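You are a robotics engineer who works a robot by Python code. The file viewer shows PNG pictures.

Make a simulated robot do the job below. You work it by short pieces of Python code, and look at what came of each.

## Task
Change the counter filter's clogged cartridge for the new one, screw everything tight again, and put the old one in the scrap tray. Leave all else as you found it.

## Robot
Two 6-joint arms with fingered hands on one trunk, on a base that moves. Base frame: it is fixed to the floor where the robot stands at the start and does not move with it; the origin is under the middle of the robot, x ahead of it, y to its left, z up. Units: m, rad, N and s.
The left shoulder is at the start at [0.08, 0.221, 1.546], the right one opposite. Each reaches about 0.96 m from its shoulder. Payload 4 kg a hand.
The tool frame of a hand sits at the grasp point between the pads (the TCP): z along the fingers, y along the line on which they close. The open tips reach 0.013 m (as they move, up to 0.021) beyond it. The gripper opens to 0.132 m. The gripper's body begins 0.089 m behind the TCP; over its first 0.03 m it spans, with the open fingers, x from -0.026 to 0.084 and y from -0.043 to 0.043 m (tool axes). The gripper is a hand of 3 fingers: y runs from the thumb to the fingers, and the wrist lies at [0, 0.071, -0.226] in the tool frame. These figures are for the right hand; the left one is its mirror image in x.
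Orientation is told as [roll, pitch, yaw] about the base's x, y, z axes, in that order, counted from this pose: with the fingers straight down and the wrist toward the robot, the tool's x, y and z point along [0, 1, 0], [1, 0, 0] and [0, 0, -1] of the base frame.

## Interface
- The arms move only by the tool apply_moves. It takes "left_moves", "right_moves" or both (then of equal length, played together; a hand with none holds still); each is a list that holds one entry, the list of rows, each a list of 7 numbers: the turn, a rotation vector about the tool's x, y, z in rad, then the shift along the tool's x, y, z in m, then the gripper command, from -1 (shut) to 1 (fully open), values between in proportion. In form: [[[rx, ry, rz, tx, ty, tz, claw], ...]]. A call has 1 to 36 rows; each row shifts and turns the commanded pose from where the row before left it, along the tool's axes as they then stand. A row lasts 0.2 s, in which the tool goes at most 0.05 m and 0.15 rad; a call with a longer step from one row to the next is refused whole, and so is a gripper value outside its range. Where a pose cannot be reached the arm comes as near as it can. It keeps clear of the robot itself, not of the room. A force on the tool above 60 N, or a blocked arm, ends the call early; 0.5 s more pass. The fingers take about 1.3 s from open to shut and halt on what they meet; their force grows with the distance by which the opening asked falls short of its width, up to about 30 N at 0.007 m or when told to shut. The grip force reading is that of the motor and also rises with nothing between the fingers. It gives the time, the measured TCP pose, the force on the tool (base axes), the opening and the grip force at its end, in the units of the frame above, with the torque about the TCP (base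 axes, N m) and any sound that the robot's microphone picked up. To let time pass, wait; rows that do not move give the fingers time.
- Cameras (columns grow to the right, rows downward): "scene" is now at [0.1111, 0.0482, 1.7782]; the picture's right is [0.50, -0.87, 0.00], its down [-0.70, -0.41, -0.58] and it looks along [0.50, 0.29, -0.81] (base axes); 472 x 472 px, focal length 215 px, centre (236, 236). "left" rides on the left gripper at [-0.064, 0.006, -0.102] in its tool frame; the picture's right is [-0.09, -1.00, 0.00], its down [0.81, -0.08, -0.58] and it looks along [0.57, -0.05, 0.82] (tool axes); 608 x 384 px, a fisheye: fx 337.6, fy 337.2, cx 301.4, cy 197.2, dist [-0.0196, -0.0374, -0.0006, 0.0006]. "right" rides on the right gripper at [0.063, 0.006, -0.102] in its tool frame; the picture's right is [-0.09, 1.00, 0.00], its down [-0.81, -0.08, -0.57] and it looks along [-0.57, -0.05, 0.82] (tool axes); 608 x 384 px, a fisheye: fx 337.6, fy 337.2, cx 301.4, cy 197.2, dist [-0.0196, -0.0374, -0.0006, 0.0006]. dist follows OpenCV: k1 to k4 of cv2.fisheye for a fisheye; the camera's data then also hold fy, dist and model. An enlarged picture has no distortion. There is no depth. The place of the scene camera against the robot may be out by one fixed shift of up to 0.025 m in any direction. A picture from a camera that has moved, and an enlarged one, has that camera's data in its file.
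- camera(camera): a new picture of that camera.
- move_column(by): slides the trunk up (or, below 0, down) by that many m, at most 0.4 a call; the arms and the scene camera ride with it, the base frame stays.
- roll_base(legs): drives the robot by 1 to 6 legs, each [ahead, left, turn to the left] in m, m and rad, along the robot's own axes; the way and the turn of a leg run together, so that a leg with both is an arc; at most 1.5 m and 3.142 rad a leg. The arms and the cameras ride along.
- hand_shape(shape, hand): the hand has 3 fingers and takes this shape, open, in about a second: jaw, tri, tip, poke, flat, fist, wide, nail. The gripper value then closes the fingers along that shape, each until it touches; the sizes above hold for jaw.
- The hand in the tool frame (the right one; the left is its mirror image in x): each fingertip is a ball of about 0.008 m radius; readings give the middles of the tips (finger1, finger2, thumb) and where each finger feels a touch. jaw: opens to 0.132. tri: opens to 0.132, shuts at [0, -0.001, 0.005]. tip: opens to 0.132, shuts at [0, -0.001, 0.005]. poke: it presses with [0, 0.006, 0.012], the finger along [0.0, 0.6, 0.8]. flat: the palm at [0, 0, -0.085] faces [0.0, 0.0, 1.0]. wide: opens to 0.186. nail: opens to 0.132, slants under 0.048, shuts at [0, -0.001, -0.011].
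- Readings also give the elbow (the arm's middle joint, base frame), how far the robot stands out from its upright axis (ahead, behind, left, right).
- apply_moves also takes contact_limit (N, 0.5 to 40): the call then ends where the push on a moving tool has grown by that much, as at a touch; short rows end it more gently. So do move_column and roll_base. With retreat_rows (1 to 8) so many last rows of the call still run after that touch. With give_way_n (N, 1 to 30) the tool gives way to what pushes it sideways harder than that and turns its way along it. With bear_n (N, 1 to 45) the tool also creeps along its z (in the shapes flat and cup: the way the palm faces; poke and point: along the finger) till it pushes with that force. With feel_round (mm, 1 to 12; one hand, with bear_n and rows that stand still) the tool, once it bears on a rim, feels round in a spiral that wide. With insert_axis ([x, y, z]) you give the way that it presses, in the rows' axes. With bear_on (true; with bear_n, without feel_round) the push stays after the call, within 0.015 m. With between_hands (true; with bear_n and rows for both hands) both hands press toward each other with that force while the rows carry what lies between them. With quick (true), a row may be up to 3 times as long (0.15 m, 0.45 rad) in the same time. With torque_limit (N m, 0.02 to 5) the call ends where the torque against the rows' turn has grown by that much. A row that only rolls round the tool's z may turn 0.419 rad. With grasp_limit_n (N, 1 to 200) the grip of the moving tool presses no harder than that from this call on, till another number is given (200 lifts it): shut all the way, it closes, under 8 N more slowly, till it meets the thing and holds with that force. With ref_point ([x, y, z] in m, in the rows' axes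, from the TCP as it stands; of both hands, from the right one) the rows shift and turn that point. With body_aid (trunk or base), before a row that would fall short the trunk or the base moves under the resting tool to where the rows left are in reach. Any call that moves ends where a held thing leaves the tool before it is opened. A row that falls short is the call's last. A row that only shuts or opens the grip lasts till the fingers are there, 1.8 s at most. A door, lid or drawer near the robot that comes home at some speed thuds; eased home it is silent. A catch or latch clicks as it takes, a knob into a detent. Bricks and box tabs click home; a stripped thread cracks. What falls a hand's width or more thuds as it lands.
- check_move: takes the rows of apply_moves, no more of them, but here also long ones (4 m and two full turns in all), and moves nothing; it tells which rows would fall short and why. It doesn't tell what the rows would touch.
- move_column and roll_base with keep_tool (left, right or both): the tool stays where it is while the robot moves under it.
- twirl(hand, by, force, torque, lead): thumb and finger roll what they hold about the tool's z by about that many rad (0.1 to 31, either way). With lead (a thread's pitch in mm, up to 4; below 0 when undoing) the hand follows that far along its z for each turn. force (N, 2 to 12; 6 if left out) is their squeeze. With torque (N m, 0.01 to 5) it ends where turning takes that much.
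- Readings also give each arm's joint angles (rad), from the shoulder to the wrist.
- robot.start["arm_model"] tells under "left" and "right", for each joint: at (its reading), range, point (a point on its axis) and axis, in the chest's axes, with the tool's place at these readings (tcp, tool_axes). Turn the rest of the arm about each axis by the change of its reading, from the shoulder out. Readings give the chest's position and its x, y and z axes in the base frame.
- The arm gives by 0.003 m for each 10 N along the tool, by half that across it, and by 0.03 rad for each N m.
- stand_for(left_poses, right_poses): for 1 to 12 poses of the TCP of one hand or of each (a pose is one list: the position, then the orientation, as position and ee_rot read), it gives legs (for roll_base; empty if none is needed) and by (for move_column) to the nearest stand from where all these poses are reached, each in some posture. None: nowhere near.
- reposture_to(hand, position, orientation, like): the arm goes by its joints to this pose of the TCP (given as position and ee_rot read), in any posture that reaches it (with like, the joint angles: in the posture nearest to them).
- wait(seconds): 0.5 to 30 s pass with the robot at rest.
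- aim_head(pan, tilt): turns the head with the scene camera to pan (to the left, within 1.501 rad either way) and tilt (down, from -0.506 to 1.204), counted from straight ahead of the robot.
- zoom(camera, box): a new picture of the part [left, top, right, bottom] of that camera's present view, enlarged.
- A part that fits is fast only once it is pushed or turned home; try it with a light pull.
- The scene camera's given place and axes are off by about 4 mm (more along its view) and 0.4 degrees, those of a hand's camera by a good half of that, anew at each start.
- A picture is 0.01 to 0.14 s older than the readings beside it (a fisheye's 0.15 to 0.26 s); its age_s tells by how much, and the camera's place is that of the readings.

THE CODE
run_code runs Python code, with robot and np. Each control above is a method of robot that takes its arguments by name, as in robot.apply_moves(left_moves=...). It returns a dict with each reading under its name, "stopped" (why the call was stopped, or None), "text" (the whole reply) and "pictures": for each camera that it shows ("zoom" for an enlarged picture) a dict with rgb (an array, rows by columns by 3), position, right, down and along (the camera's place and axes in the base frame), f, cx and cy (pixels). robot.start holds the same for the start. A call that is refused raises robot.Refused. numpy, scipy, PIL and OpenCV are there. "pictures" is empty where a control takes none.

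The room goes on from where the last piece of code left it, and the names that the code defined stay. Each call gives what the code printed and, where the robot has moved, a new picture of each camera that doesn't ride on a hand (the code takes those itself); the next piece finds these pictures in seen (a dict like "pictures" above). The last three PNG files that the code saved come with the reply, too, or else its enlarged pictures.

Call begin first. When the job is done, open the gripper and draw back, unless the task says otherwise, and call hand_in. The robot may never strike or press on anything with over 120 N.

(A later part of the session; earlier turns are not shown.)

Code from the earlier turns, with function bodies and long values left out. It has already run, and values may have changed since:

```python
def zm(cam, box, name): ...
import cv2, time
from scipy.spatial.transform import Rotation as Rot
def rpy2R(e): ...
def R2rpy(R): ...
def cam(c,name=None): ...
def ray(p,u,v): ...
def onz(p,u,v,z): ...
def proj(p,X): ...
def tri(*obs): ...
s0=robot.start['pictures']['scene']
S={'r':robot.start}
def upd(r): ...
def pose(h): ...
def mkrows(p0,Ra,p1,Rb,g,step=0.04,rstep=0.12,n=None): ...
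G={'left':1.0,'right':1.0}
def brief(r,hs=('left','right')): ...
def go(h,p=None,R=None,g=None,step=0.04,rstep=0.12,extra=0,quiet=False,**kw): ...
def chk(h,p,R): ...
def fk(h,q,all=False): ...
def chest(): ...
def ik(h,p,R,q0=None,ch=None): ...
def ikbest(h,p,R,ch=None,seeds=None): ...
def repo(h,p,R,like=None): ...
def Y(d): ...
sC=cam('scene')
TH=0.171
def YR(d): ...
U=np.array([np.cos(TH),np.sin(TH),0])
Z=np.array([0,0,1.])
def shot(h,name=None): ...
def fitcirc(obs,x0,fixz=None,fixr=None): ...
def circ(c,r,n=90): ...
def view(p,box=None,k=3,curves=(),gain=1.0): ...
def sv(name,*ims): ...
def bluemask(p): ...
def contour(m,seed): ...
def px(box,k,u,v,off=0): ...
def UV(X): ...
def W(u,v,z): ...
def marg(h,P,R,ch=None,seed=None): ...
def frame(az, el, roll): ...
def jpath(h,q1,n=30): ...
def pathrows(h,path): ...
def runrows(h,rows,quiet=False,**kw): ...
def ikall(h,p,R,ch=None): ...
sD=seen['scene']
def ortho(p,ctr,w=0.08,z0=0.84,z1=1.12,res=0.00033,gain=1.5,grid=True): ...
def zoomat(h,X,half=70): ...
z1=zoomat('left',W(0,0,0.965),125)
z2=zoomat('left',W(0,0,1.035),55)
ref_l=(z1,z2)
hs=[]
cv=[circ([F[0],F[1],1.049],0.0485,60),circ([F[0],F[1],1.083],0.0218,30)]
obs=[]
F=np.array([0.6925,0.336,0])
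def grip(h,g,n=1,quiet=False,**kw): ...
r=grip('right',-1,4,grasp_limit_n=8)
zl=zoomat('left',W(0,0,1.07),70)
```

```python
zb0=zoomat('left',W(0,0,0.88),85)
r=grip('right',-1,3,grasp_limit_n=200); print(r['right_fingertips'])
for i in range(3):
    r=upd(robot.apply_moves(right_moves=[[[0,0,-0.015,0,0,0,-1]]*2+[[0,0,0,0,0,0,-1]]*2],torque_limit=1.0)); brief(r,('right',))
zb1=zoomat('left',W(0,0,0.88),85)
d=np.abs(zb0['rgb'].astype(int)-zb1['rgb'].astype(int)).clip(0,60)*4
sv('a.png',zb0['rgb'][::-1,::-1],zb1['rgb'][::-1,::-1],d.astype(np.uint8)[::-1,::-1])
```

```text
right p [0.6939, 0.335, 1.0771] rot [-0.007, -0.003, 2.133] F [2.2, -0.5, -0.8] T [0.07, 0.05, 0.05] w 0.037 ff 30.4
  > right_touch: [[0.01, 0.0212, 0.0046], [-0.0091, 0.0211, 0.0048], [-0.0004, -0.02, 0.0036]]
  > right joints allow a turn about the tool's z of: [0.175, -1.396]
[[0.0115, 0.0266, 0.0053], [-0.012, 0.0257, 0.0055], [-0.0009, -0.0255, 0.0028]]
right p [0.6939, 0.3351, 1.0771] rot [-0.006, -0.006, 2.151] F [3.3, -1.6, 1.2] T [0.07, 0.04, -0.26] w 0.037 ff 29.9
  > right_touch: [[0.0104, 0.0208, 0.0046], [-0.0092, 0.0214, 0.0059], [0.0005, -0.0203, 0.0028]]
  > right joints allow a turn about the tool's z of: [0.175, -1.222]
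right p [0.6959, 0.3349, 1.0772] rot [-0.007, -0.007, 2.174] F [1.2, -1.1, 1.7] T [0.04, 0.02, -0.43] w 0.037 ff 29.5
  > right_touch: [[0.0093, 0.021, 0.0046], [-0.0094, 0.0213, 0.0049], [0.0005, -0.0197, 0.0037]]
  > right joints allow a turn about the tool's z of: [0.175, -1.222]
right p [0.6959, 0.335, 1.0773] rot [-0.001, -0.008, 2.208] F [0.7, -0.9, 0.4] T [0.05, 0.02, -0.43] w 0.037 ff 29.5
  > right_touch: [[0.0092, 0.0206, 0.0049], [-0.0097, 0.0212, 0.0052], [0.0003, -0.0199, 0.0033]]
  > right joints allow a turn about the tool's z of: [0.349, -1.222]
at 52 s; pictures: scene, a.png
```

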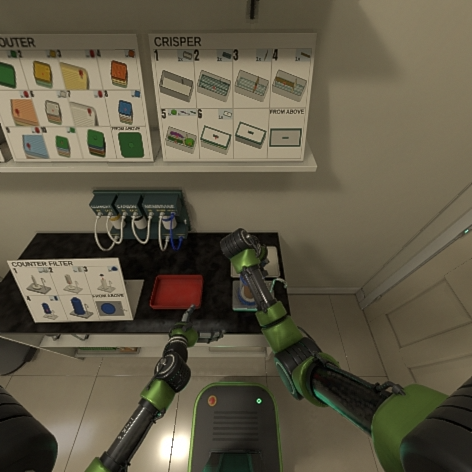

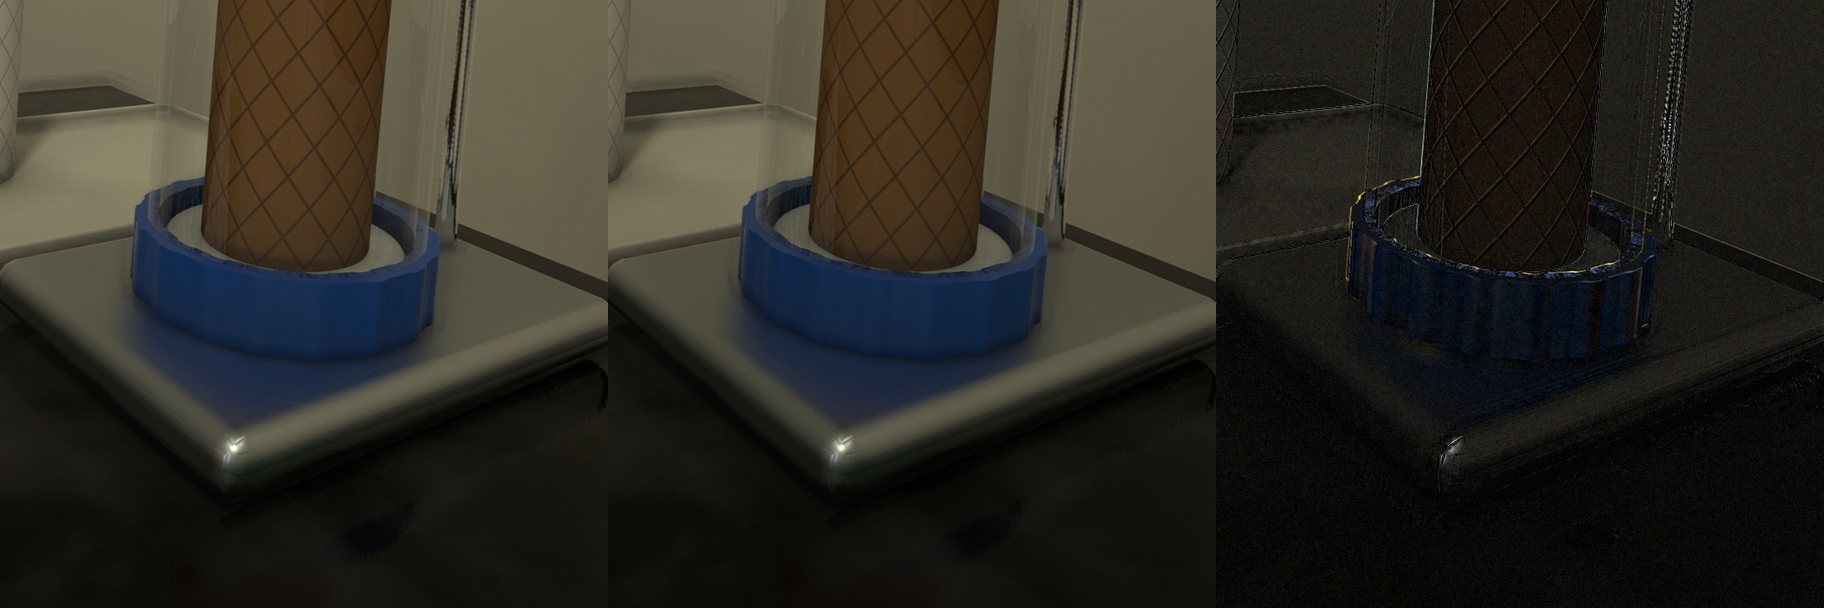

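```python
def yawR(h='right'):
    y=np.degrees(S['r'][h+'_ee_rot'][2]-TH); return y%360
def line(r,h='right'):
    print('yaw %.1f'%yawR(h),'p',UV(r[h+'_position']),'rp',r[h+'_ee_rot'][:2],'F',r[h+'_force'],'T',r[h+'_wrist_torque'],'w',r[h+'_width'],r[h+'_finger_force'],r['stopped'] or '',[l for l in r['text'].split('\n') if 'sound' in l or 'reach' in l or 'hear' in l])
y0=np.degrees(2.133-TH)
for i in range(8):
    r=upd(robot.apply_moves(right_moves=[[[0,0,-0.05,0,0,-0.00002,-1]]*3+[[0,0,0,0,0,0,-1]]*2],torque_limit=1.0)); line(r)
zb1=zoomat('left',W(0,0,0.88),85)
d=np.abs(zb0['rgb'].astype(int)-zb1['rgb'].astype(int)).clip(0,60)*4
sv('a.png',zb1['rgb'][::-1,::-1],d.astype(np.uint8)[::-1,::-1])
```

```text
yaw 125.1 p [ 0.0032 -0.0014  1.0774] rp [-0.005, -0.003] F [2.5, -2.0, 1.1] T [0.08, 0.06, -0.39] w 0.037 29.7  []
yaw 134.2 p [ 0.0033 -0.0012  1.0774] rp [-0.005, -0.002] F [2.9, -1.3, 1.5] T [0.09, 0.1, -0.23] w 0.0374 30.4  []
yaw 143.2 p [ 0.003  -0.0013  1.0778] rp [-0.013, -0.002] F [1.8, 0.0, 0.0] T [0.04, 0.11, -0.1] w 0.0374 30.1  []
yaw 151.5 p [ 0.003  -0.0011  1.0778] rp [-0.008, 0.0] F [2.8, 1.0, 1.9] T [0.05, 0.12, -0.1] w 0.0373 29.8  []
yaw 159.9 p [ 0.003  -0.0009  1.0779] rp [-0.006, -0.001] F [3.5, 2.1, 1.2] T [0.01, 0.02, -0.08] w 0.0373 29.6  []
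yaw 168.7 p [ 0.003  -0.0008  1.078 ] rp [-0.009, -0.003] F [2.1, 2.8, 0.2] T [0.03, 0.06, -0.1] w 0.0373 29.8  []
yaw 177.3 p [ 0.0016 -0.0007  1.0771] rp [-0.004, 0.006] F [2.6, 3.1, 2.0] T [0.03, 0.12, -0.08] w 0.0374 30.1  []
yaw 185.9 p [ 0.0015 -0.0005  1.0772] rp [-0.006, 0.006] F [2.8, 2.8, 0.8] T [0.01, 0.1, -0.04] w 0.0374 30.2  []
at 61 s; pictures: scene, a.png
```

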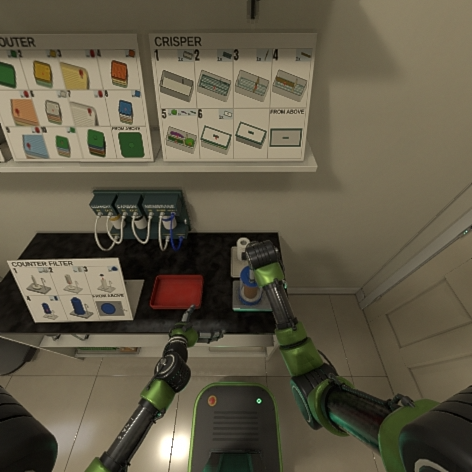

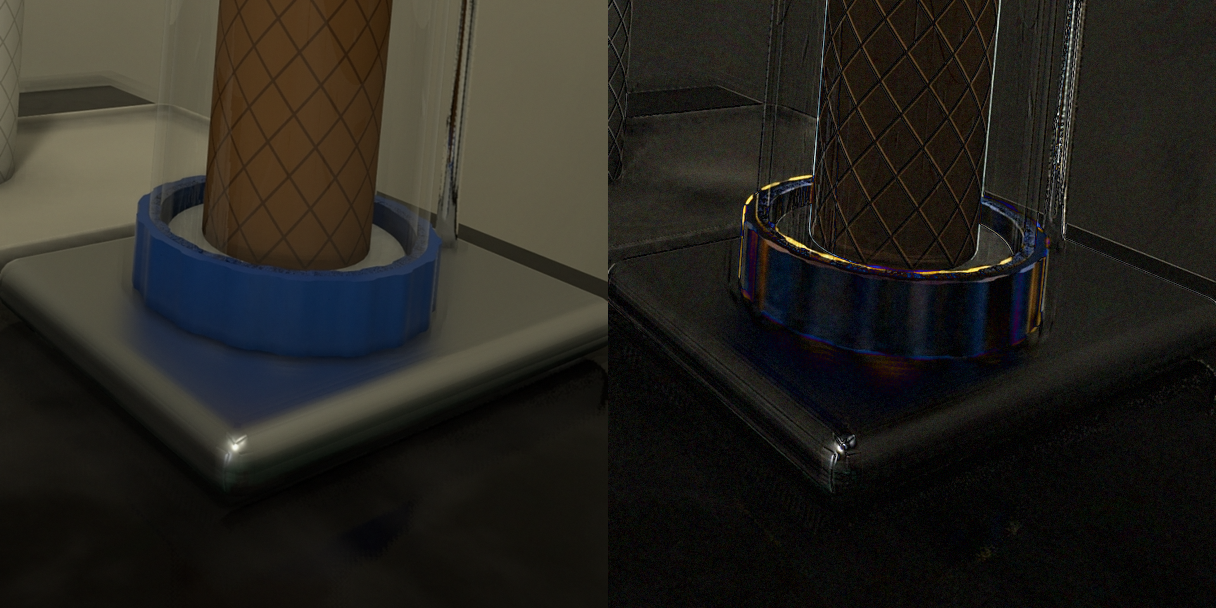

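```python
F=F+U*0.0015
def lidz(zc=1.05):
    p=zoomat('left',W(0,0,zc-0.015),50)
    res=0.0001; z1_=zc+0.02; im=ortho(p,F,0.06,zc-0.06,z1_,res,1.0,False).astype(float)
    bl=(im[...,2]-im[...,0])>15
    rows=np.where(bl[:int(0.045/res)].any(1))[0]
    # outermost blue pixels: the lid's rim
    wd=np.array([(np.where(b)[0].max()-np.where(b)[0].min()) if b.any() else 0 for b in bl])
    k=np.where(wd>=wd.max()-4)[0]; kk=int(k.mean()); xs=np.where(bl[kk])[0]
    br=((im[...,0]-im[...,2])>35)&((im[...,0]-im[...,1])>18)
    rr=np.where(br[:,400:800].mean(1)>0.6)[0]
    return round(z1_-k.mean()*res,4), round((xs.max()+xs.min())/2*res-0.06,4), round(z1_-rr.min()*res,4) if len(rr) else None
def settle(h,P,R,tol=0.0007,n=2):
    for i in range(n):
        p,Ra=pose(h)
        if np.linalg.norm(p-P)<tol and np.linalg.norm(Rot.from_matrix(Ra.T@R).as_rotvec())<0.008: break
        go(h,P,R,extra=2,quiet=True)
def axpose(yw,z,yc=0.0016,ctr=None):
    R=YR(yw); c=F if ctr is None else np.array([ctr[0],ctr[1],0]); return c+Z*z-R[:,1]*yc,R
def turn(deg,pitch,yc=0.0016,rate=0.1,**kw):
    a=np.radians(deg); n=int(np.ceil(abs(a)/rate))
    rows=[[0,0,-a/n,0,0,-pitch*deg/360/n,G['right']]]*n+[[0,0,0,0,0,0,G['right']]]*2
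    return upd(robot.apply_moves(right_moves=[rows],ref_point=[0,yc,0],**kw))
def regrip(yw,z,gopen=0.0,lim=200,yc=0.0016):
    grip('right',gopen,1,quiet=True)
    P,R=axpose(yw,z,yc); go('right',P,R,rstep=0.14,extra=1,quiet=True); settle('right',P,R,n=1)
    return grip('right',-1,3,quiet=True,grasp_limit_n=lim)
tot=yawR()-y0; print(tot,lidz())
for i in range(3):
    r=regrip(112,1.078+0.003*tot/360); line(r); ya=yawR()
    r=turn(74,0.003,torque_limit=0.6); line(r); tot+=yawR()-ya; print('total',round(tot),lidz())
```

```text
73.52110243458841 (np.float64(1.0508), np.float64(0.0016), np.float64(1.0118))
yaw 112.2 p [ 0.0002 -0.0035  1.076 ] rp [0.005, -0.001] F [1.8, -1.4, 0.2] T [0.1, 0.05, 0.06] w 0.037 29.6  []
yaw 186.1 p [ 0.0013 -0.001   1.0774] rp [0.008, -0.003] F [2.8, 1.7, -0.6] T [-0.02, 0.05, -0.09] w 0.0369 30.5  []
total 147 (np.float64(1.0512), np.float64(0.0017), np.float64(1.0117))
yaw 111.7 p [-0.0012 -0.0024  1.0775] rp [0.005, -0.01] F [0.5, -1.7, -2.5] T [0.07, 0.08, -0.09] w 0.0374 29.9  []
yaw 185.3 p [0.0012 0.0001 1.0791] rp [-0.001, -0.007] F [4.3, -2.7, -1.9] T [-0.07, 0.09, -0.05] w 0.0371 30.1  []
total 221 (np.float64(1.0524), np.float64(0.0029), np.float64(1.0119))
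yaw 111.8 p [-0.0004 -0.0017  1.078 ] rp [0.003, -0.006] F [0.2, -2.0, 0.3] T [0.09, 0.01, -0.02] w 0.0374 30.2  []
yaw 185.8 p [ 0.     -0.0001  1.0798] rp [0.001, -0.002] F [-1.1, -2.2, 0.5] T [-0.06, 0.19, -0.05] w 0.0375 30.3  []
total 295 (np.float64(1.053), np.float64(0.0028), np.float64(1.012))
at 94 s; pictures: scene, 119_zoom.png, 126_zoom.png, 133_zoom.png
```

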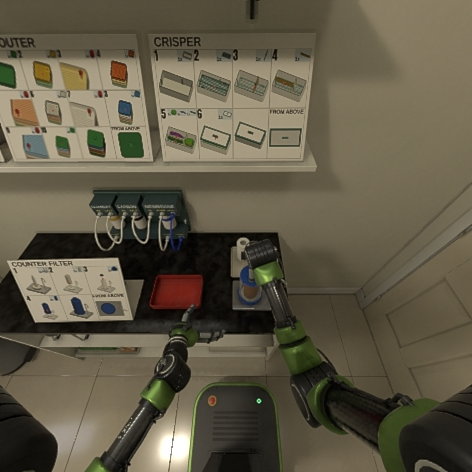

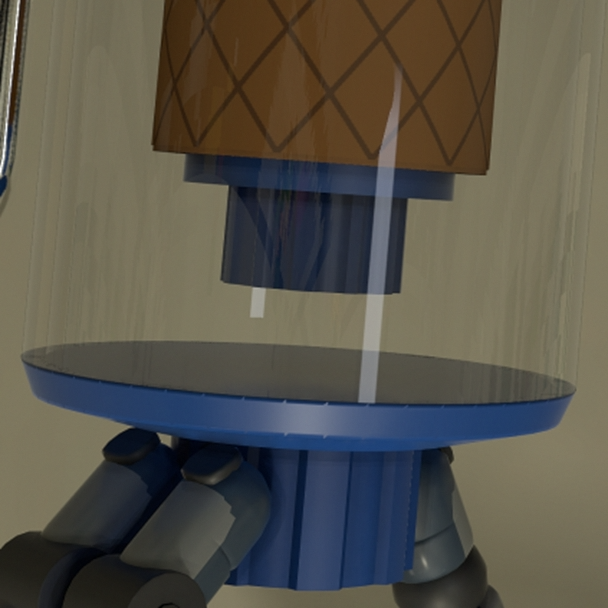

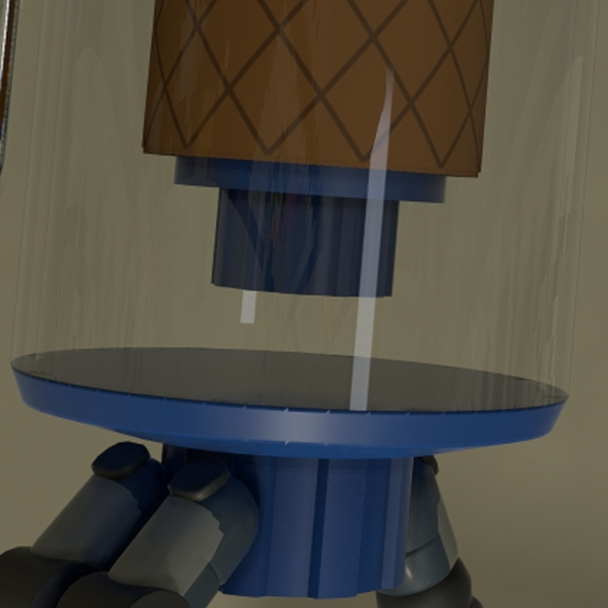

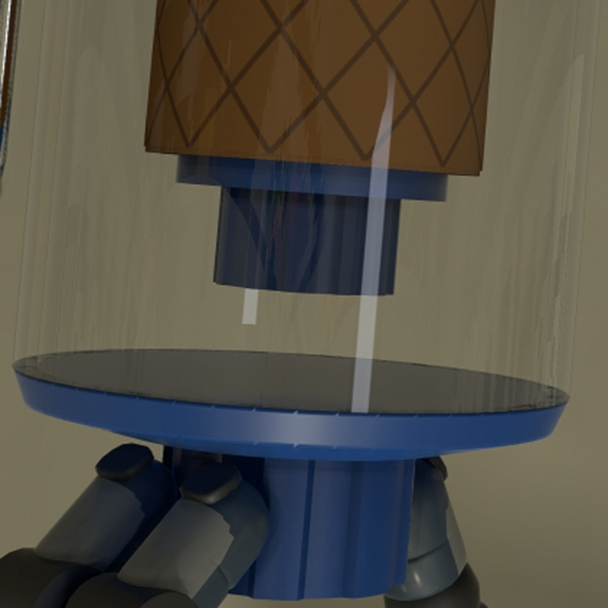

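```python
def lidz(zc=1.05,p=None):
    if p is None: p=zoomat('left',W(0,0,zc-0.015),50)
    res=0.0001; z1_=zc+0.02; im=ortho(p,F,0.06,zc-0.06,z1_,res,1.0,False).astype(float)
    bl=(im[...,2]-im[...,0])>15
    wd=np.array([(np.where(b)[0].max()-np.where(b)[0].min()) if b.any() else 0 for b in bl])
    k=np.where(wd>=wd.max()-4)[0]; kk=int(k.mean()); xs=np.where(bl[kk])[0]
    br=((im[...,0]-im[...,2])>35)&((im[...,0]-im[...,1])>18)
    rr=np.where(br[:,400:800].mean(1)>0.6)[0]
    return 'lid z %.4f s %.4f'%(z1_-k.mean()*res,(xs.max()+xs.min())/2*res-0.06)+(' cart top %.4f'%(z1_-rr.min()*res) if len(rr) else '')
print('start',lidz(p=ref_l[1]))
zb1=zoomat('left',W(0,0,0.88),85)
a=ortho(zb0,F,0.1,0.80,0.95,0.0002,1.5,False); b=ortho(zb1,F,0.1,0.80,0.95,0.0002,1.5,False)
m=a.copy(); m[...,0]=b[...,1]; m[...,2]=a[...,1]
sv('a.png',m)
p,R=pose('right')
r=go('right',p+Z*0.003,R,step=0.001,extra=3,quiet=True); line(r); print(lidz())
r=go('right',p,R,step=0.001,extra=3,quiet=True); line(r)
```

```text
start lid z 1.0504 s 0.0019 cart top 1.0119
yaw 185.8 p [-0.     -0.0002  1.0802] rp [0.0, -0.007] F [-1.0, -1.3, -8.4] T [0.0, 0.03, -0.1] w 0.0375 29.9  []
lid z 1.0529 s 0.0023 cart top 1.0119
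yaw 185.8 p [-0.     -0.0002  1.0801] rp [0.0, -0.007] F [-1.1, -2.0, -6.1] T [-0.03, 0.13, -0.04] w 0.0375 30.3  []
at 96 s; pictures: scene, a.png
```

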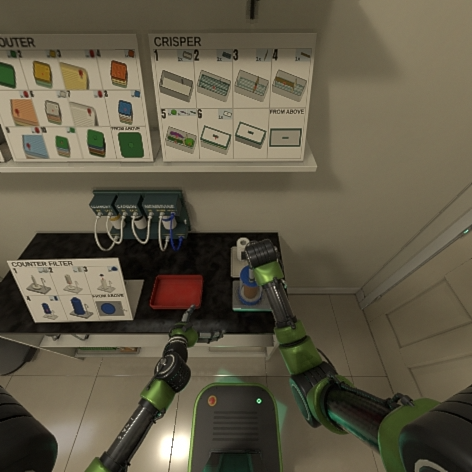

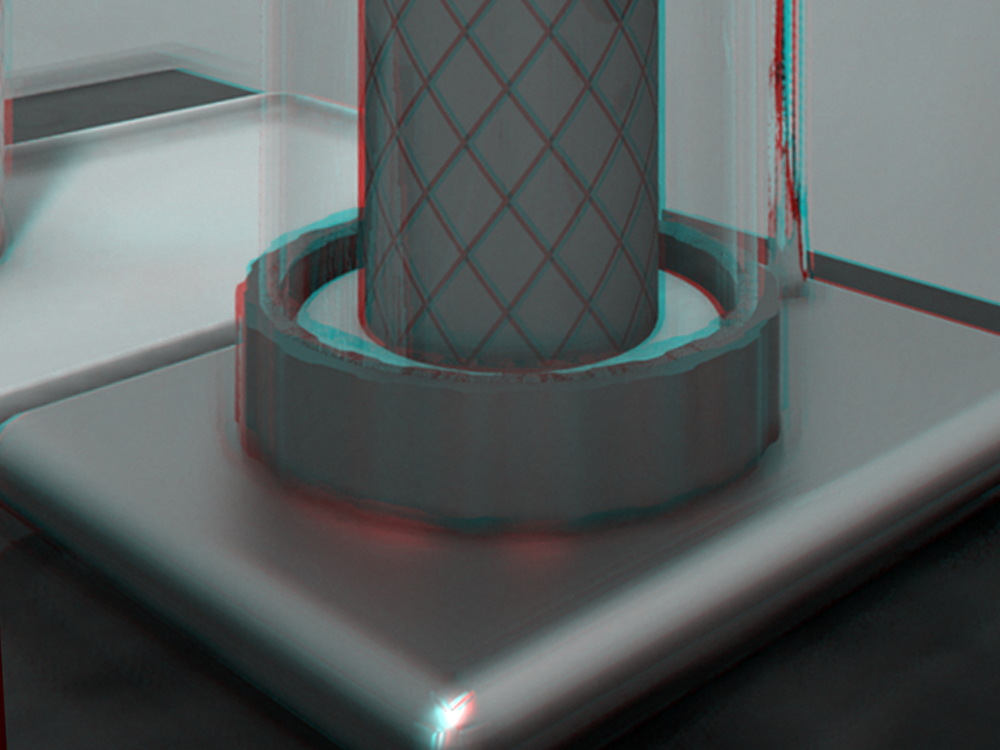

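```python
def rel(h,d,n=1,extra=2,g=None,**kw):
    p,R=pose(h); t=R.T@np.array(d,float)/n; g=G[h] if g is None else g; G[h]=g
    return upd(robot.apply_moves(**{h+'_moves':[[[0,0,0,*map(float,t),float(g)]]*n+[[0,0,0,0,0,0,float(g)]]*extra]},**kw))
def stroke_off(zgrip,pitch,deg=74,y0=112,gopen=0.0,lim=200,yc=0.0016,pull=0.003):
    r=regrip(y0,zgrip,gopen,lim,yc); ya=yawR()
    r=turn(deg,pitch,yc,torque_limit=0.6); line(r); d=yawR()-ya; za=r['right_position'][2]
    r=rel('right',Z*pull,2,3); print('   pull: dz %.4f'%(r['right_position'][2]-za),r['right_force'])
    free=(r['right_position'][2]-za>0.6*pull) and r['right_force'][2]>-4.5
    return d,free
free=False
for i in range(5):
    d,free=stroke_off(1.0785+0.0033*tot/360,0.0033); tot+=d; print('total',round(tot),lidz())
    if free: break
sv('a.png',ortho(zoomat('left',W(0,0,0.965),125),F))
```

```text
yaw 185.8 p [0.0006 0.0005 1.0819] rp [-0.001, -0.003] F [-0.2, 2.1, -3.4] T [-0.04, 0.06, -0.04] w 0.0378 30.2  []
   pull: dz 0.0003 [-0.8, 3.1, -9.5]
total 369 lid z 1.0539 s 0.0025 cart top 1.0122
yaw 186.0 p [ 0.0023 -0.0011  1.0817] rp [0.005, 0.001] F [3.0, -0.2, 0.7] T [0.0, 0.11, -0.05] w 0.0374 29.8  []
   pull: dz 0.0004 [4.0, 1.6, -6.6]
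total 443 lid z 1.0546 s 0.0026 cart top 1.0122
yaw 185.8 p [ 0.0005 -0.0007  1.0841] rp [0.006, -0.001] F [3.5, 0.6, 1.1] T [0.0, 0.11, -0.05] w 0.037 30.3  []
   pull: dz 0.0003 [3.9, -1.0, -4.5]
total 517 lid z 1.0551 s 0.0026 cart top 1.0123
yaw 186.3 p [ 0.0025 -0.0001  1.0828] rp [0.0, -0.003] F [0.1, 4.4, -5.6] T [0.0, 0.1, -0.09] w 0.0362 29.7  []
   pull: dz 0.0004 [2.0, 3.6, -9.2]
total 591 lid z 1.0558 s 0.0026 cart top 1.0123
yaw 185.8 p [0.0014 0.0003 1.0834] rp [0.0, -0.007] F [0.6, -0.7, -0.9] T [-0.01, 0.09, -0.03] w 0.0357 30.1  []
   pull: dz 0.0008 [-1.9, -1.2, -11.7]
total 666 lid z 1.0565 s 0.0026 cart top 1.0121
at 157 s; pictures: scene, a.png
```

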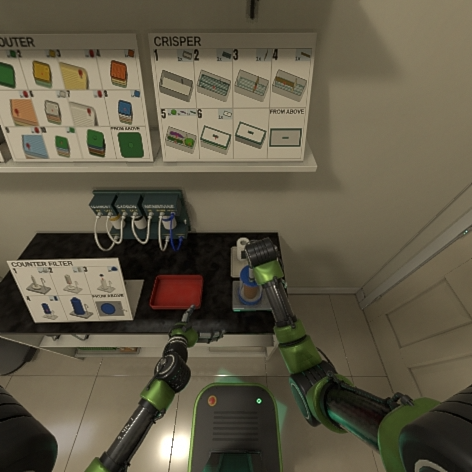

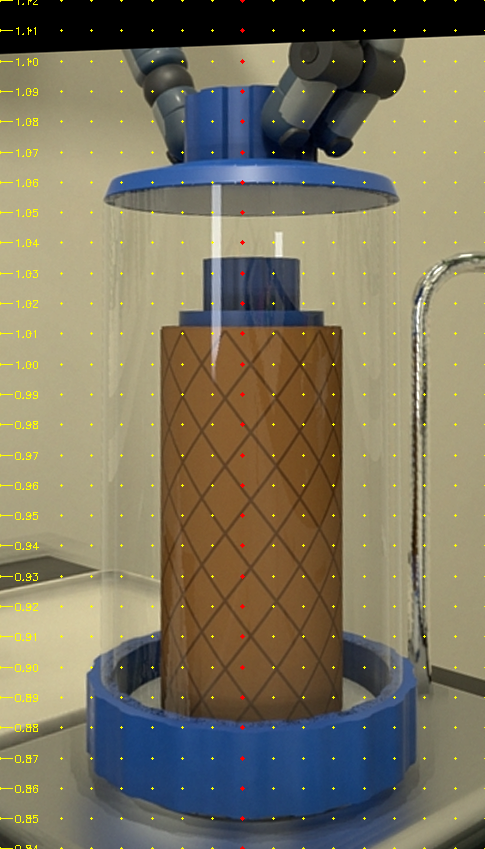

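```python
for i in range(5):
    d,free=stroke_off(1.079+0.0031*tot/360,0.0031); tot+=d; print('total',round(tot),lidz(1.055))
    if free: break
sv('a.png',ortho(zoomat('left',W(0,0,0.965),125),F))
```

```text
yaw 186.1 p [0.0012 0.0017 1.0838] rp [-0.003, -0.002] F [-3.7, 3.3, 1.0] T [-0.03, 0.16, -0.05] w 0.037 29.9  []
   pull: dz 0.0002 [-1.3, 6.7, -4.0]
total 740 lid z 1.0572 s 0.0028 cart top 1.0124
yaw 185.8 p [0.0016 0.0011 1.0864] rp [0.003, -0.004] F [-2.4, 2.0, 0.4] T [-0.04, 0.1, -0.06] w 0.0373 30.2  []
   pull: dz 0.0005 [-0.8, 2.0, -8.3]
total 813 lid z 1.0578 s 0.0027 cart top 1.0123
yaw 186.0 p [0.0009 0.0011 1.0872] rp [0.003, 0.001] F [-1.9, 1.9, -1.0] T [-0.09, 0.12, -0.04] w 0.0368 29.9  []
   pull: dz 0.0003 [-3.5, 3.8, -5.4]
total 887 lid z 1.0583 s 0.0028 cart top 1.0123
yaw 186.0 p [0.0017 0.0008 1.0849] rp [-0.002, -0.007] F [-4.8, -0.1, 1.0] T [-0.02, 0.13, -0.07] w 0.0364 30.1  []
   pull: dz 0.0002 [-3.7, 0.5, -3.5]
total 961 lid z 1.0581 s 0.0026 cart top 1.0112
yaw 185.7 p [0.0016 0.0013 1.0865] rp [-0.001, -0.002] F [-3.9, -2.7, -0.6] T [-0.05, 0.21, -0.05] w 0.0361 29.6  []
   pull: dz 0.0004 [-2.3, -0.9, -5.9]
total 1035 lid z 1.0589 s 0.0027 cart top 1.0113
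at 216 s; pictures: scene, a.png
```

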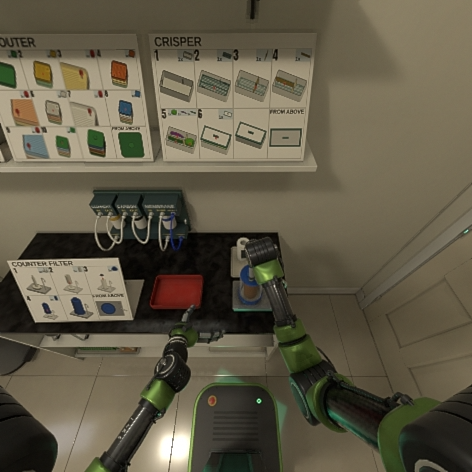

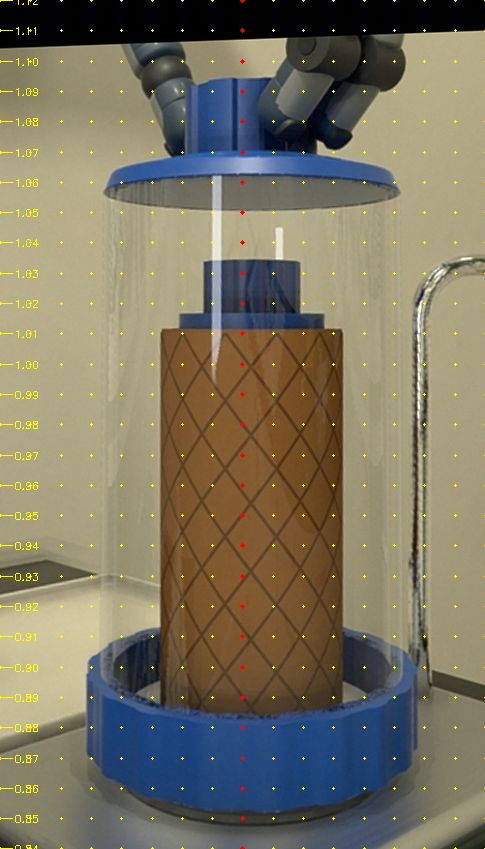

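```python
for i in range(4):
    d,free=stroke_off(1.079+0.0031*tot/360,0.0031,pull=0.004); tot+=d; print('total',round(tot),lidz(1.06))
    if free: break
sv('a.png',ortho(zoomat('left',W(0,0,0.965),125),F))
```

```text
yaw 186.3 p [0.0019 0.0007 1.0888] rp [0.0, -0.005] F [-0.8, -0.8, 0.1] T [-0.07, 0.16, -0.04] w 0.0359 29.9  []
   pull: dz 0.0046 [-0.5, 0.7, -2.3]
total 1109 lid z 1.0630 s 0.0022 cart top 1.0113
at 228 s; pictures: scene, a.png
```

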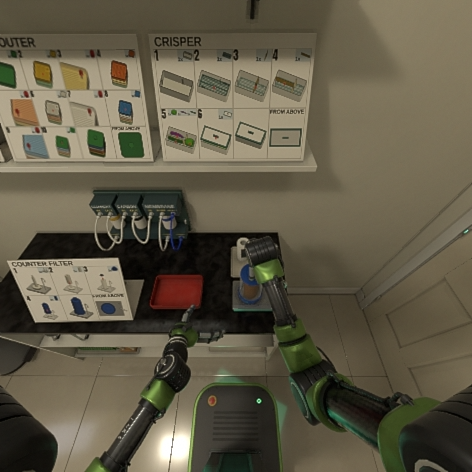

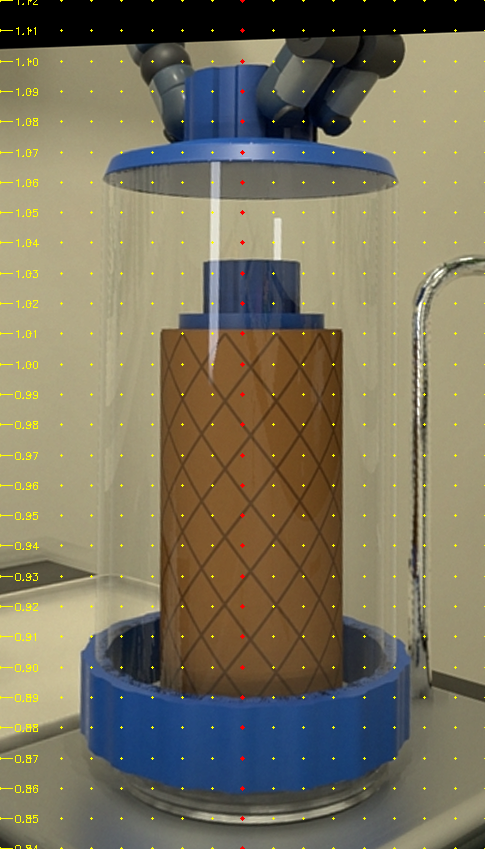

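```python
X,e=tri((s0,317,113),(sC,315,148),(sD,317,168)); print('shelf corner',UV(X),e)
H_off=dict(tot=tot,pose=pose('right'))
r=rel('right',Z*0.025,5,1,contact_limit=6); line(r)
P,R=axpose(165,1.15); chk('right',P,R)
r=go('right',P,R,step=0.008,rstep=0.06,contact_limit=6,quiet=True); line(r)
P,R=axpose(165,1.265); chk('right',P,R)
sv('a.png',ortho(zoomat('left',W(0,0,1.0),125),F,0.08,0.86,1.16))
```

```text
shelf corner [ 0.1553 -0.1765  1.4368] [0.005921642298495416, 0.00457932022681436, 0.001344599678609461]
yaw 186.1 p [0.     0.0012 1.1192] rp [0.0, 0.001] F [-0.5, 0.3, -2.5] T [-0.01, -0.01, 0.0] w 0.0359 30.3  []
every row is in reach
right fingertips at the last pose, as now bent (base frame): [[0.67, 0.326, 1.144], [0.674, 0.35, 1.144], [0.723, 0.334, 1.146]]
yaw 165.4 p [ 0.0032 -0.0024  1.149 ] rp [0.005, -0.003] F [-0.4, 0.1, -2.7] T [0.0, 0.01, 0.02] w 0.0358 30.1  []
every row is in reach
right fingertips at the last pose, as now bent (base frame): [[0.668, 0.328, 1.26], [0.672, 0.352, 1.26], [0.722, 0.335, 1.262]]
at 233 s; pictures: scene, a.png
```

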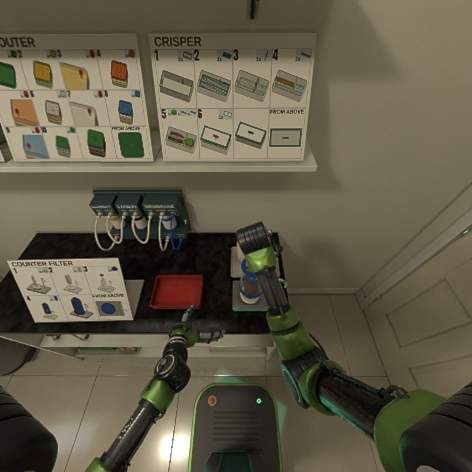

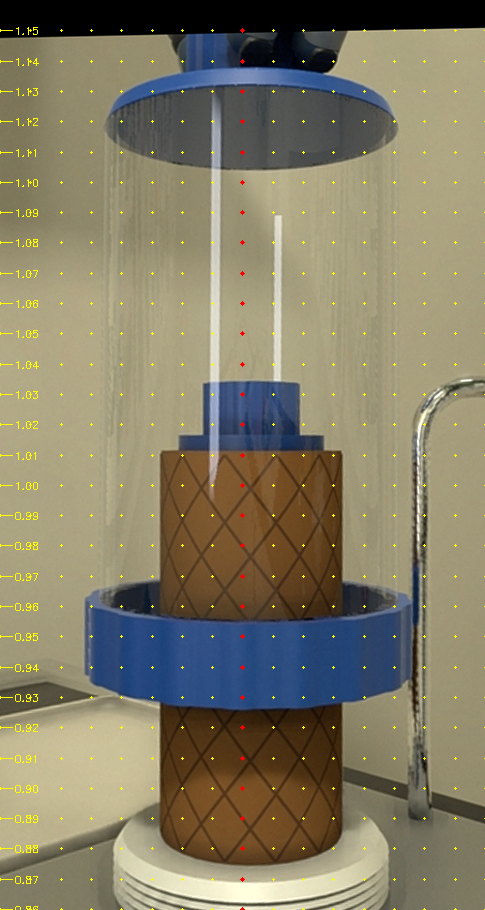

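```python
sE=cam('scene')
sv('a.png',view(s0,[280,60,350,130],8),view(sC,[270,105,340,175],8),view(sE,[270,120,340,190],8))
```

```text
at 233 s; pictures: a.png
```

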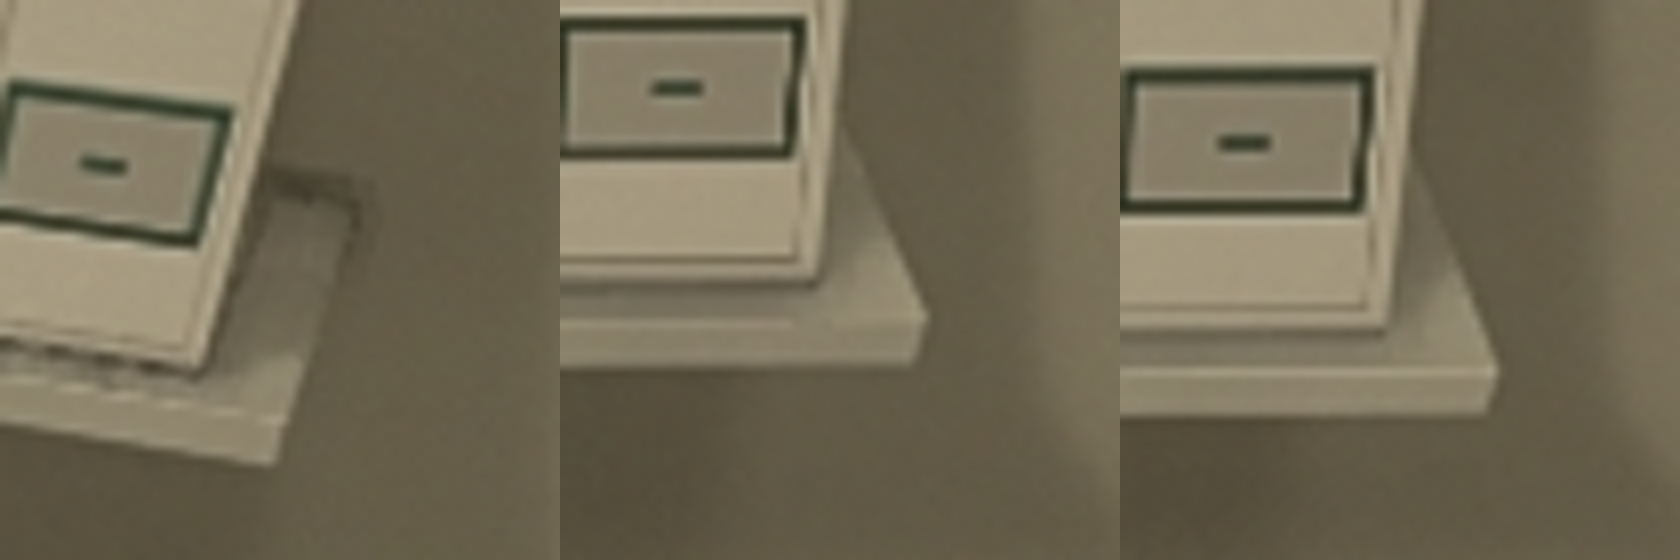

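```python
X,e=tri((s0,*px([280,60],8,275,463)),(sC,*px([270,105],8,914,363,560)),(sE,*px([270,120],8,1487,412,1120))); print('shelf bottom corner',UV(X),e)
X,e=tri((s0,*px([280,60],8,287,422)),(sC,*px([270,105],8,927,317,560)),(sE,*px([270,120],8,1497,370,1120))); print('shelf top corner',UV(X),e)
for nm,P in dict(a=W(0.0,0.15,1.265),a2=W(0.0,0.15,1.057),b=W(0.12,0.16,1.057),b2=W(0.12,0.16,1.12),c=W(-0.1,0.15,1.057),d=W(0.16,-0.08,1.062)).items():
    print(nm,[(yw,marg('right',P,YR(yw))) for yw in (140,150,160,170,180,190)])
```

```text
shelf bottom corner [ 0.1512 -0.1726  1.4285] [0.0012968758345293225, 0.000717142525681016, 0.0006312390945311075]
shelf top corner [ 0.1547 -0.1729  1.4441] [0.0002884958852775895, 0.0004048144984715803, 0.0006894896294989975]
a [(140, None), (150, 0.07), (160, 0.14), (170, 0.2), (180, 0.25), (190, 0.19)]
a2 [(140, 0.38), (150, 0.48), (160, 0.57), (170, 0.66), (180, 0.55), (190, 0.36)]
b [(140, 0.66), (150, 0.74), (160, 0.81), (170, 0.72), (180, 0.52), (190, 0.3)]
b2 [(140, 0.5), (150, 0.58), (160, 0.66), (170, 0.63), (180, 0.45), (190, 0.25)]
c [(140, 0.22), (150, 0.33), (160, 0.43), (170, 0.52), (180, 0.61), (190, 0.48)]
d [(140, 0.73), (150, 0.64), (160, 0.45), (170, 0.24), (180, 0.02), (190, None)]
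at 233 s; pictures: none, as the robot has not moved
```

```python
P,R=axpose(165,1.266)
r=go('right',P,R,step=0.012,contact_limit=6,quiet=True); line(r)
sv('a.png',ortho(zoomat('left',W(0,0,1.03),100),F,0.08,0.95,1.14))
```

```text
yaw 164.8 p [0.0018 0.     1.2669] rp [0.004, -0.004] F [-0.4, -0.7, -2.2] T [0.0, -0.04, 0.01] w 0.0358 29.6  []
at 238 s; pictures: scene, a.png
```

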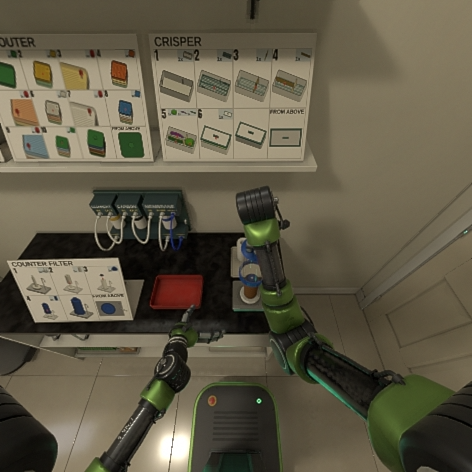

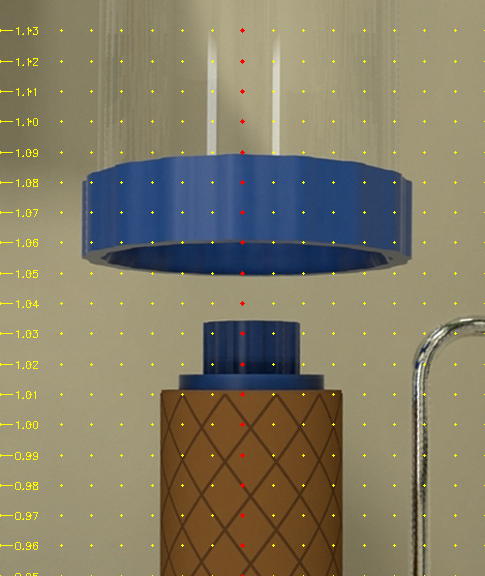

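```python
r=go('right',W(0.005,0.15,1.266),YR(168),step=0.02,quiet=True); line(r)
r=go('right',W(0.01,0.155,1.11),YR(168),step=0.02,quiet=True); line(r)
r=go('right',W(0.165,0.17,1.105),YR(168),step=0.02,quiet=True); line(r)
pr=shot('right'); pl=cam('left')
cv=[circ(W(0.165,0.17,0.845),0.055,40)]
sv('a.png',view(pr,None,1.5,cv,1.4),view(pl,None,1.5,cv,1.4)[::-1,::-1])
```

```text
yaw 167.4 p [0.0063 0.1501 1.266 ] rp [-0.006, 0.002] F [-0.5, -0.6, -2.1] T [-0.01, -0.01, -0.02] w 0.0362 30.2  []
yaw 168.4 p [0.0096 0.1558 1.1107] rp [-0.002, 0.001] F [1.1, 0.0, -1.9] T [0.05, 0.01, -0.03] w 0.0361 30.3  []
yaw 168.0 p [0.1652 0.1706 1.1045] rp [0.004, 0.004] F [0.7, 0.4, -2.3] T [0.03, 0.04, -0.01] w 0.0361 30.2  []
at 245 s; pictures: scene, a.png
```

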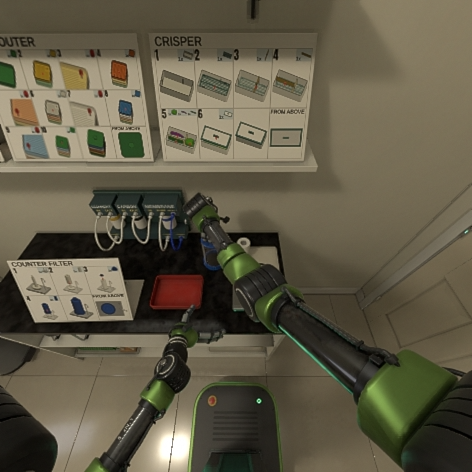

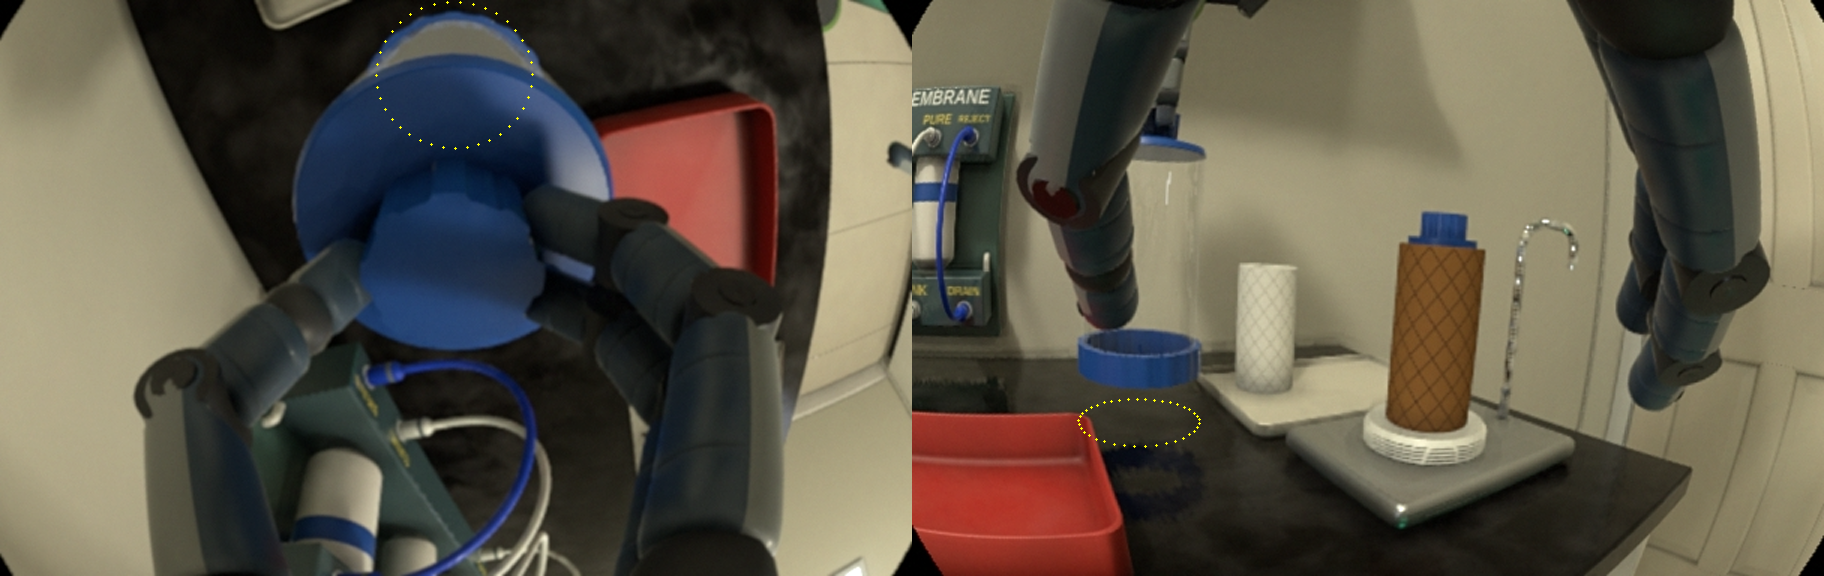

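```python
r=rel('right',-Z*0.035,4,0,contact_limit=5); line(r)
r=rel('right',-Z*0.022,11,2,contact_limit=4); line(r)
r=upd(robot.wait(seconds=0.6)); line(r)
```

```text
yaw 168.0 p [0.165  0.1702 1.0698] rp [-0.001, 0.006] F [0.8, 0.2, -2.6] T [0.0, 0.01, 0.0] w 0.0361 29.9  []
yaw 167.9 p [0.1677 0.1685 1.0578] rp [0.001, 0.006] F [0.2, -0.1, -0.9] T [0.02, 0.0, 0.02] w 0.0359 29.9 stopped in row 9 (right hand): the force on the tool changed by as much as was asked; the commanded pose now lies on the row's line, as far along as the tool got []
yaw 167.9 p [0.1672 0.1685 1.0577] rp [0.001, 0.006] F [0.2, 0.2, -1.4] T [0.02, 0.0, 0.0] w 0.0359 30.3  []
at 251 s; pictures: scene
```

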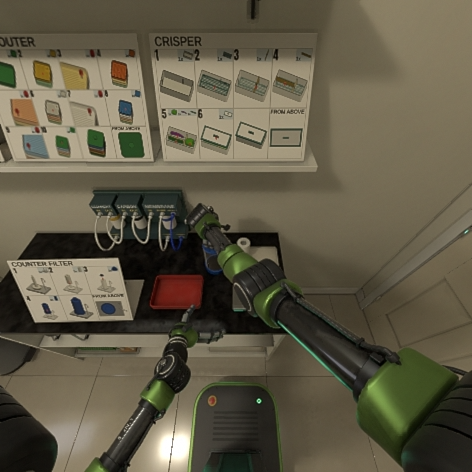

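```python
r=rel('right',-Z*0.001,1,3); line(r)
H_park=pose('right')
for g in (-0.4,-0.3,-0.1,0.1): r=grip('right',g,1,quiet=True); line(r)
r=rel('right',Z*0.05,4,1); line(r)
pr=shot('right'); pl=cam('left')
sv('a.png',view(pr,None,1.5,(),1.4),view(pl,None,1.5,(),1.4)[::-1,::-1])
```

```text
yaw 168.0 p [0.1666 0.17   1.0575] rp [0.0, 0.007] F [0.1, 0.8, -1.5] T [0.01, -0.02, 0.01] w 0.0359 30.0  []
yaw 167.9 p [0.1661 0.1708 1.0558] rp [-0.001, 0.006] F [-1.0, 1.1, 2.1] T [0.02, 0.03, -0.03] w 0.04 0.0  []
yaw 167.9 p [0.1657 0.169  1.0552] rp [-0.001, 0.006] F [-0.3, 0.0, -0.1] T [0.03, -0.02, 0.02] w 0.0456 0.0  []
yaw 167.9 p [0.1656 0.1692 1.0553] rp [-0.001, 0.006] F [0.0, -0.1, 0.6] T [0.0, -0.01, 0.0] w 0.0586 0.1  []
yaw 167.9 p [0.1656 0.1692 1.0553] rp [-0.001, 0.006] F [1.0, 1.2, 0.5] T [0.03, 0.0, 0.0] w 0.071 0.0  []
yaw 167.9 p [0.1656 0.1689 1.1069] rp [-0.001, 0.006] F [-0.3, 0.5, -0.1] T [0.03, 0.0, 0.0] w 0.0716 0.1  []
at 256 s; pictures: scene, a.png
```

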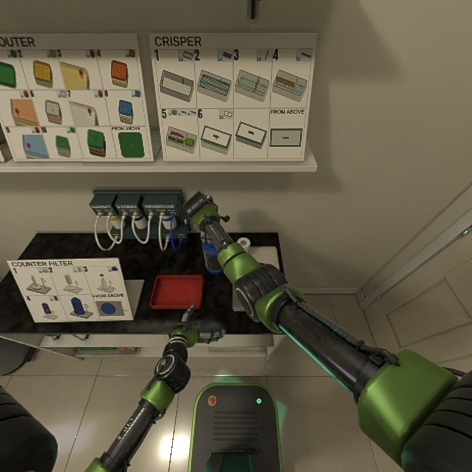

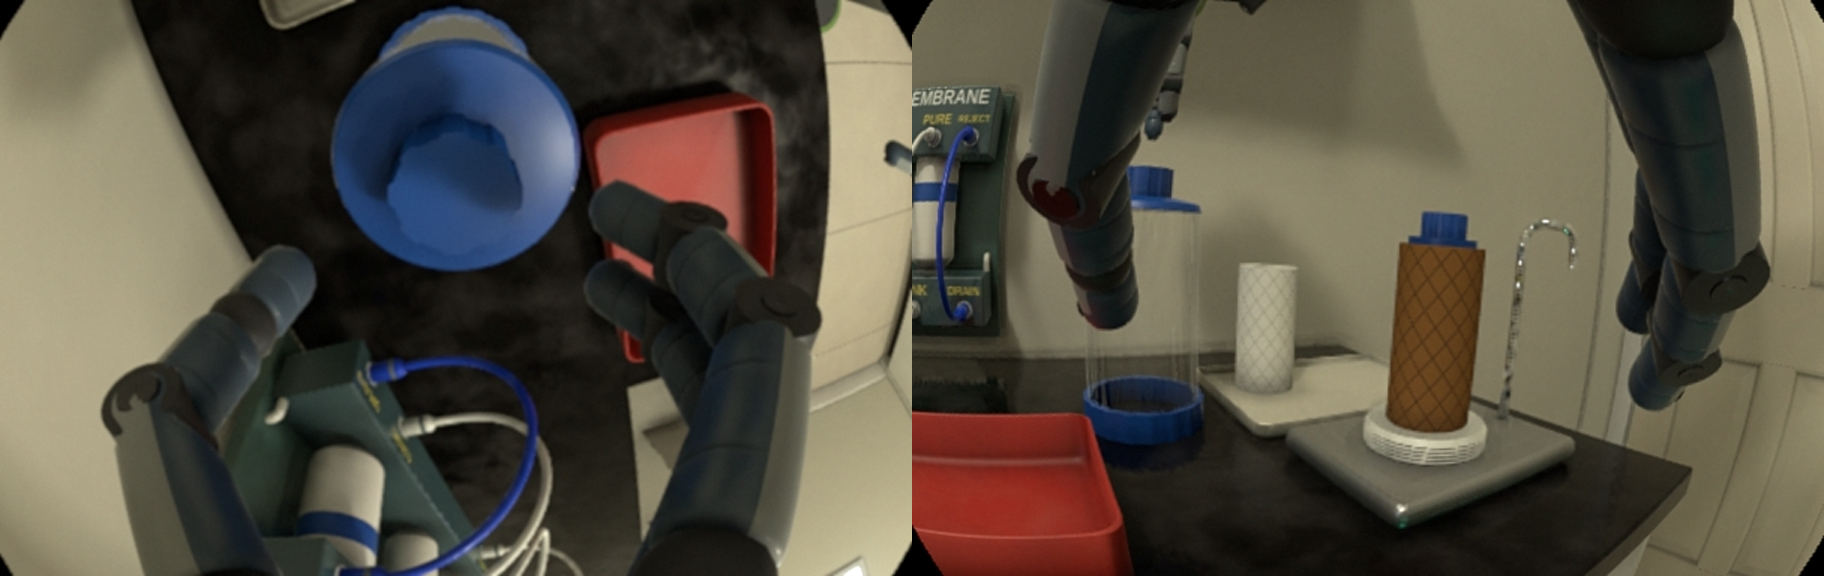

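```python
r=go('right',W(0.04,0.06,1.11),YR(155),step=0.025,quiet=True); line(r)
P,R=axpose(145,1.08); r=go('right',P,R,g=-0.1,step=0.025,quiet=True); line(r)
upd(robot.wait(seconds=0.5)); n1=zoomat('right',W(0,0,1.02),100)
cv=[circ(W(0,0,1.034),0.016,30),circ(W(0,0,1.017),0.024,30),circ(W(0,0,1.012),0.030,40)]
zl=zoomat('left',W(0,0,1.035),55)
sv('a.png',view(n1,None,1.5,cv,1.4),ortho(zl,F,0.06,0.98,1.10,0.00016))
```

```text
yaw 155.0 p [0.0396 0.0583 1.1101] rp [0.004, -0.002] F [0.7, 0.6, 0.3] T [-0.02, 0.02, 0.03] w 0.0716 0.1  []
yaw 145.0 p [ 0.0003 -0.0003  1.0787] rp [-0.002, -0.004] F [0.2, 0.2, 0.0] T [0.02, 0.02, 0.0] w 0.0591 0.1  []
at 261 s; pictures: scene, a.png
```

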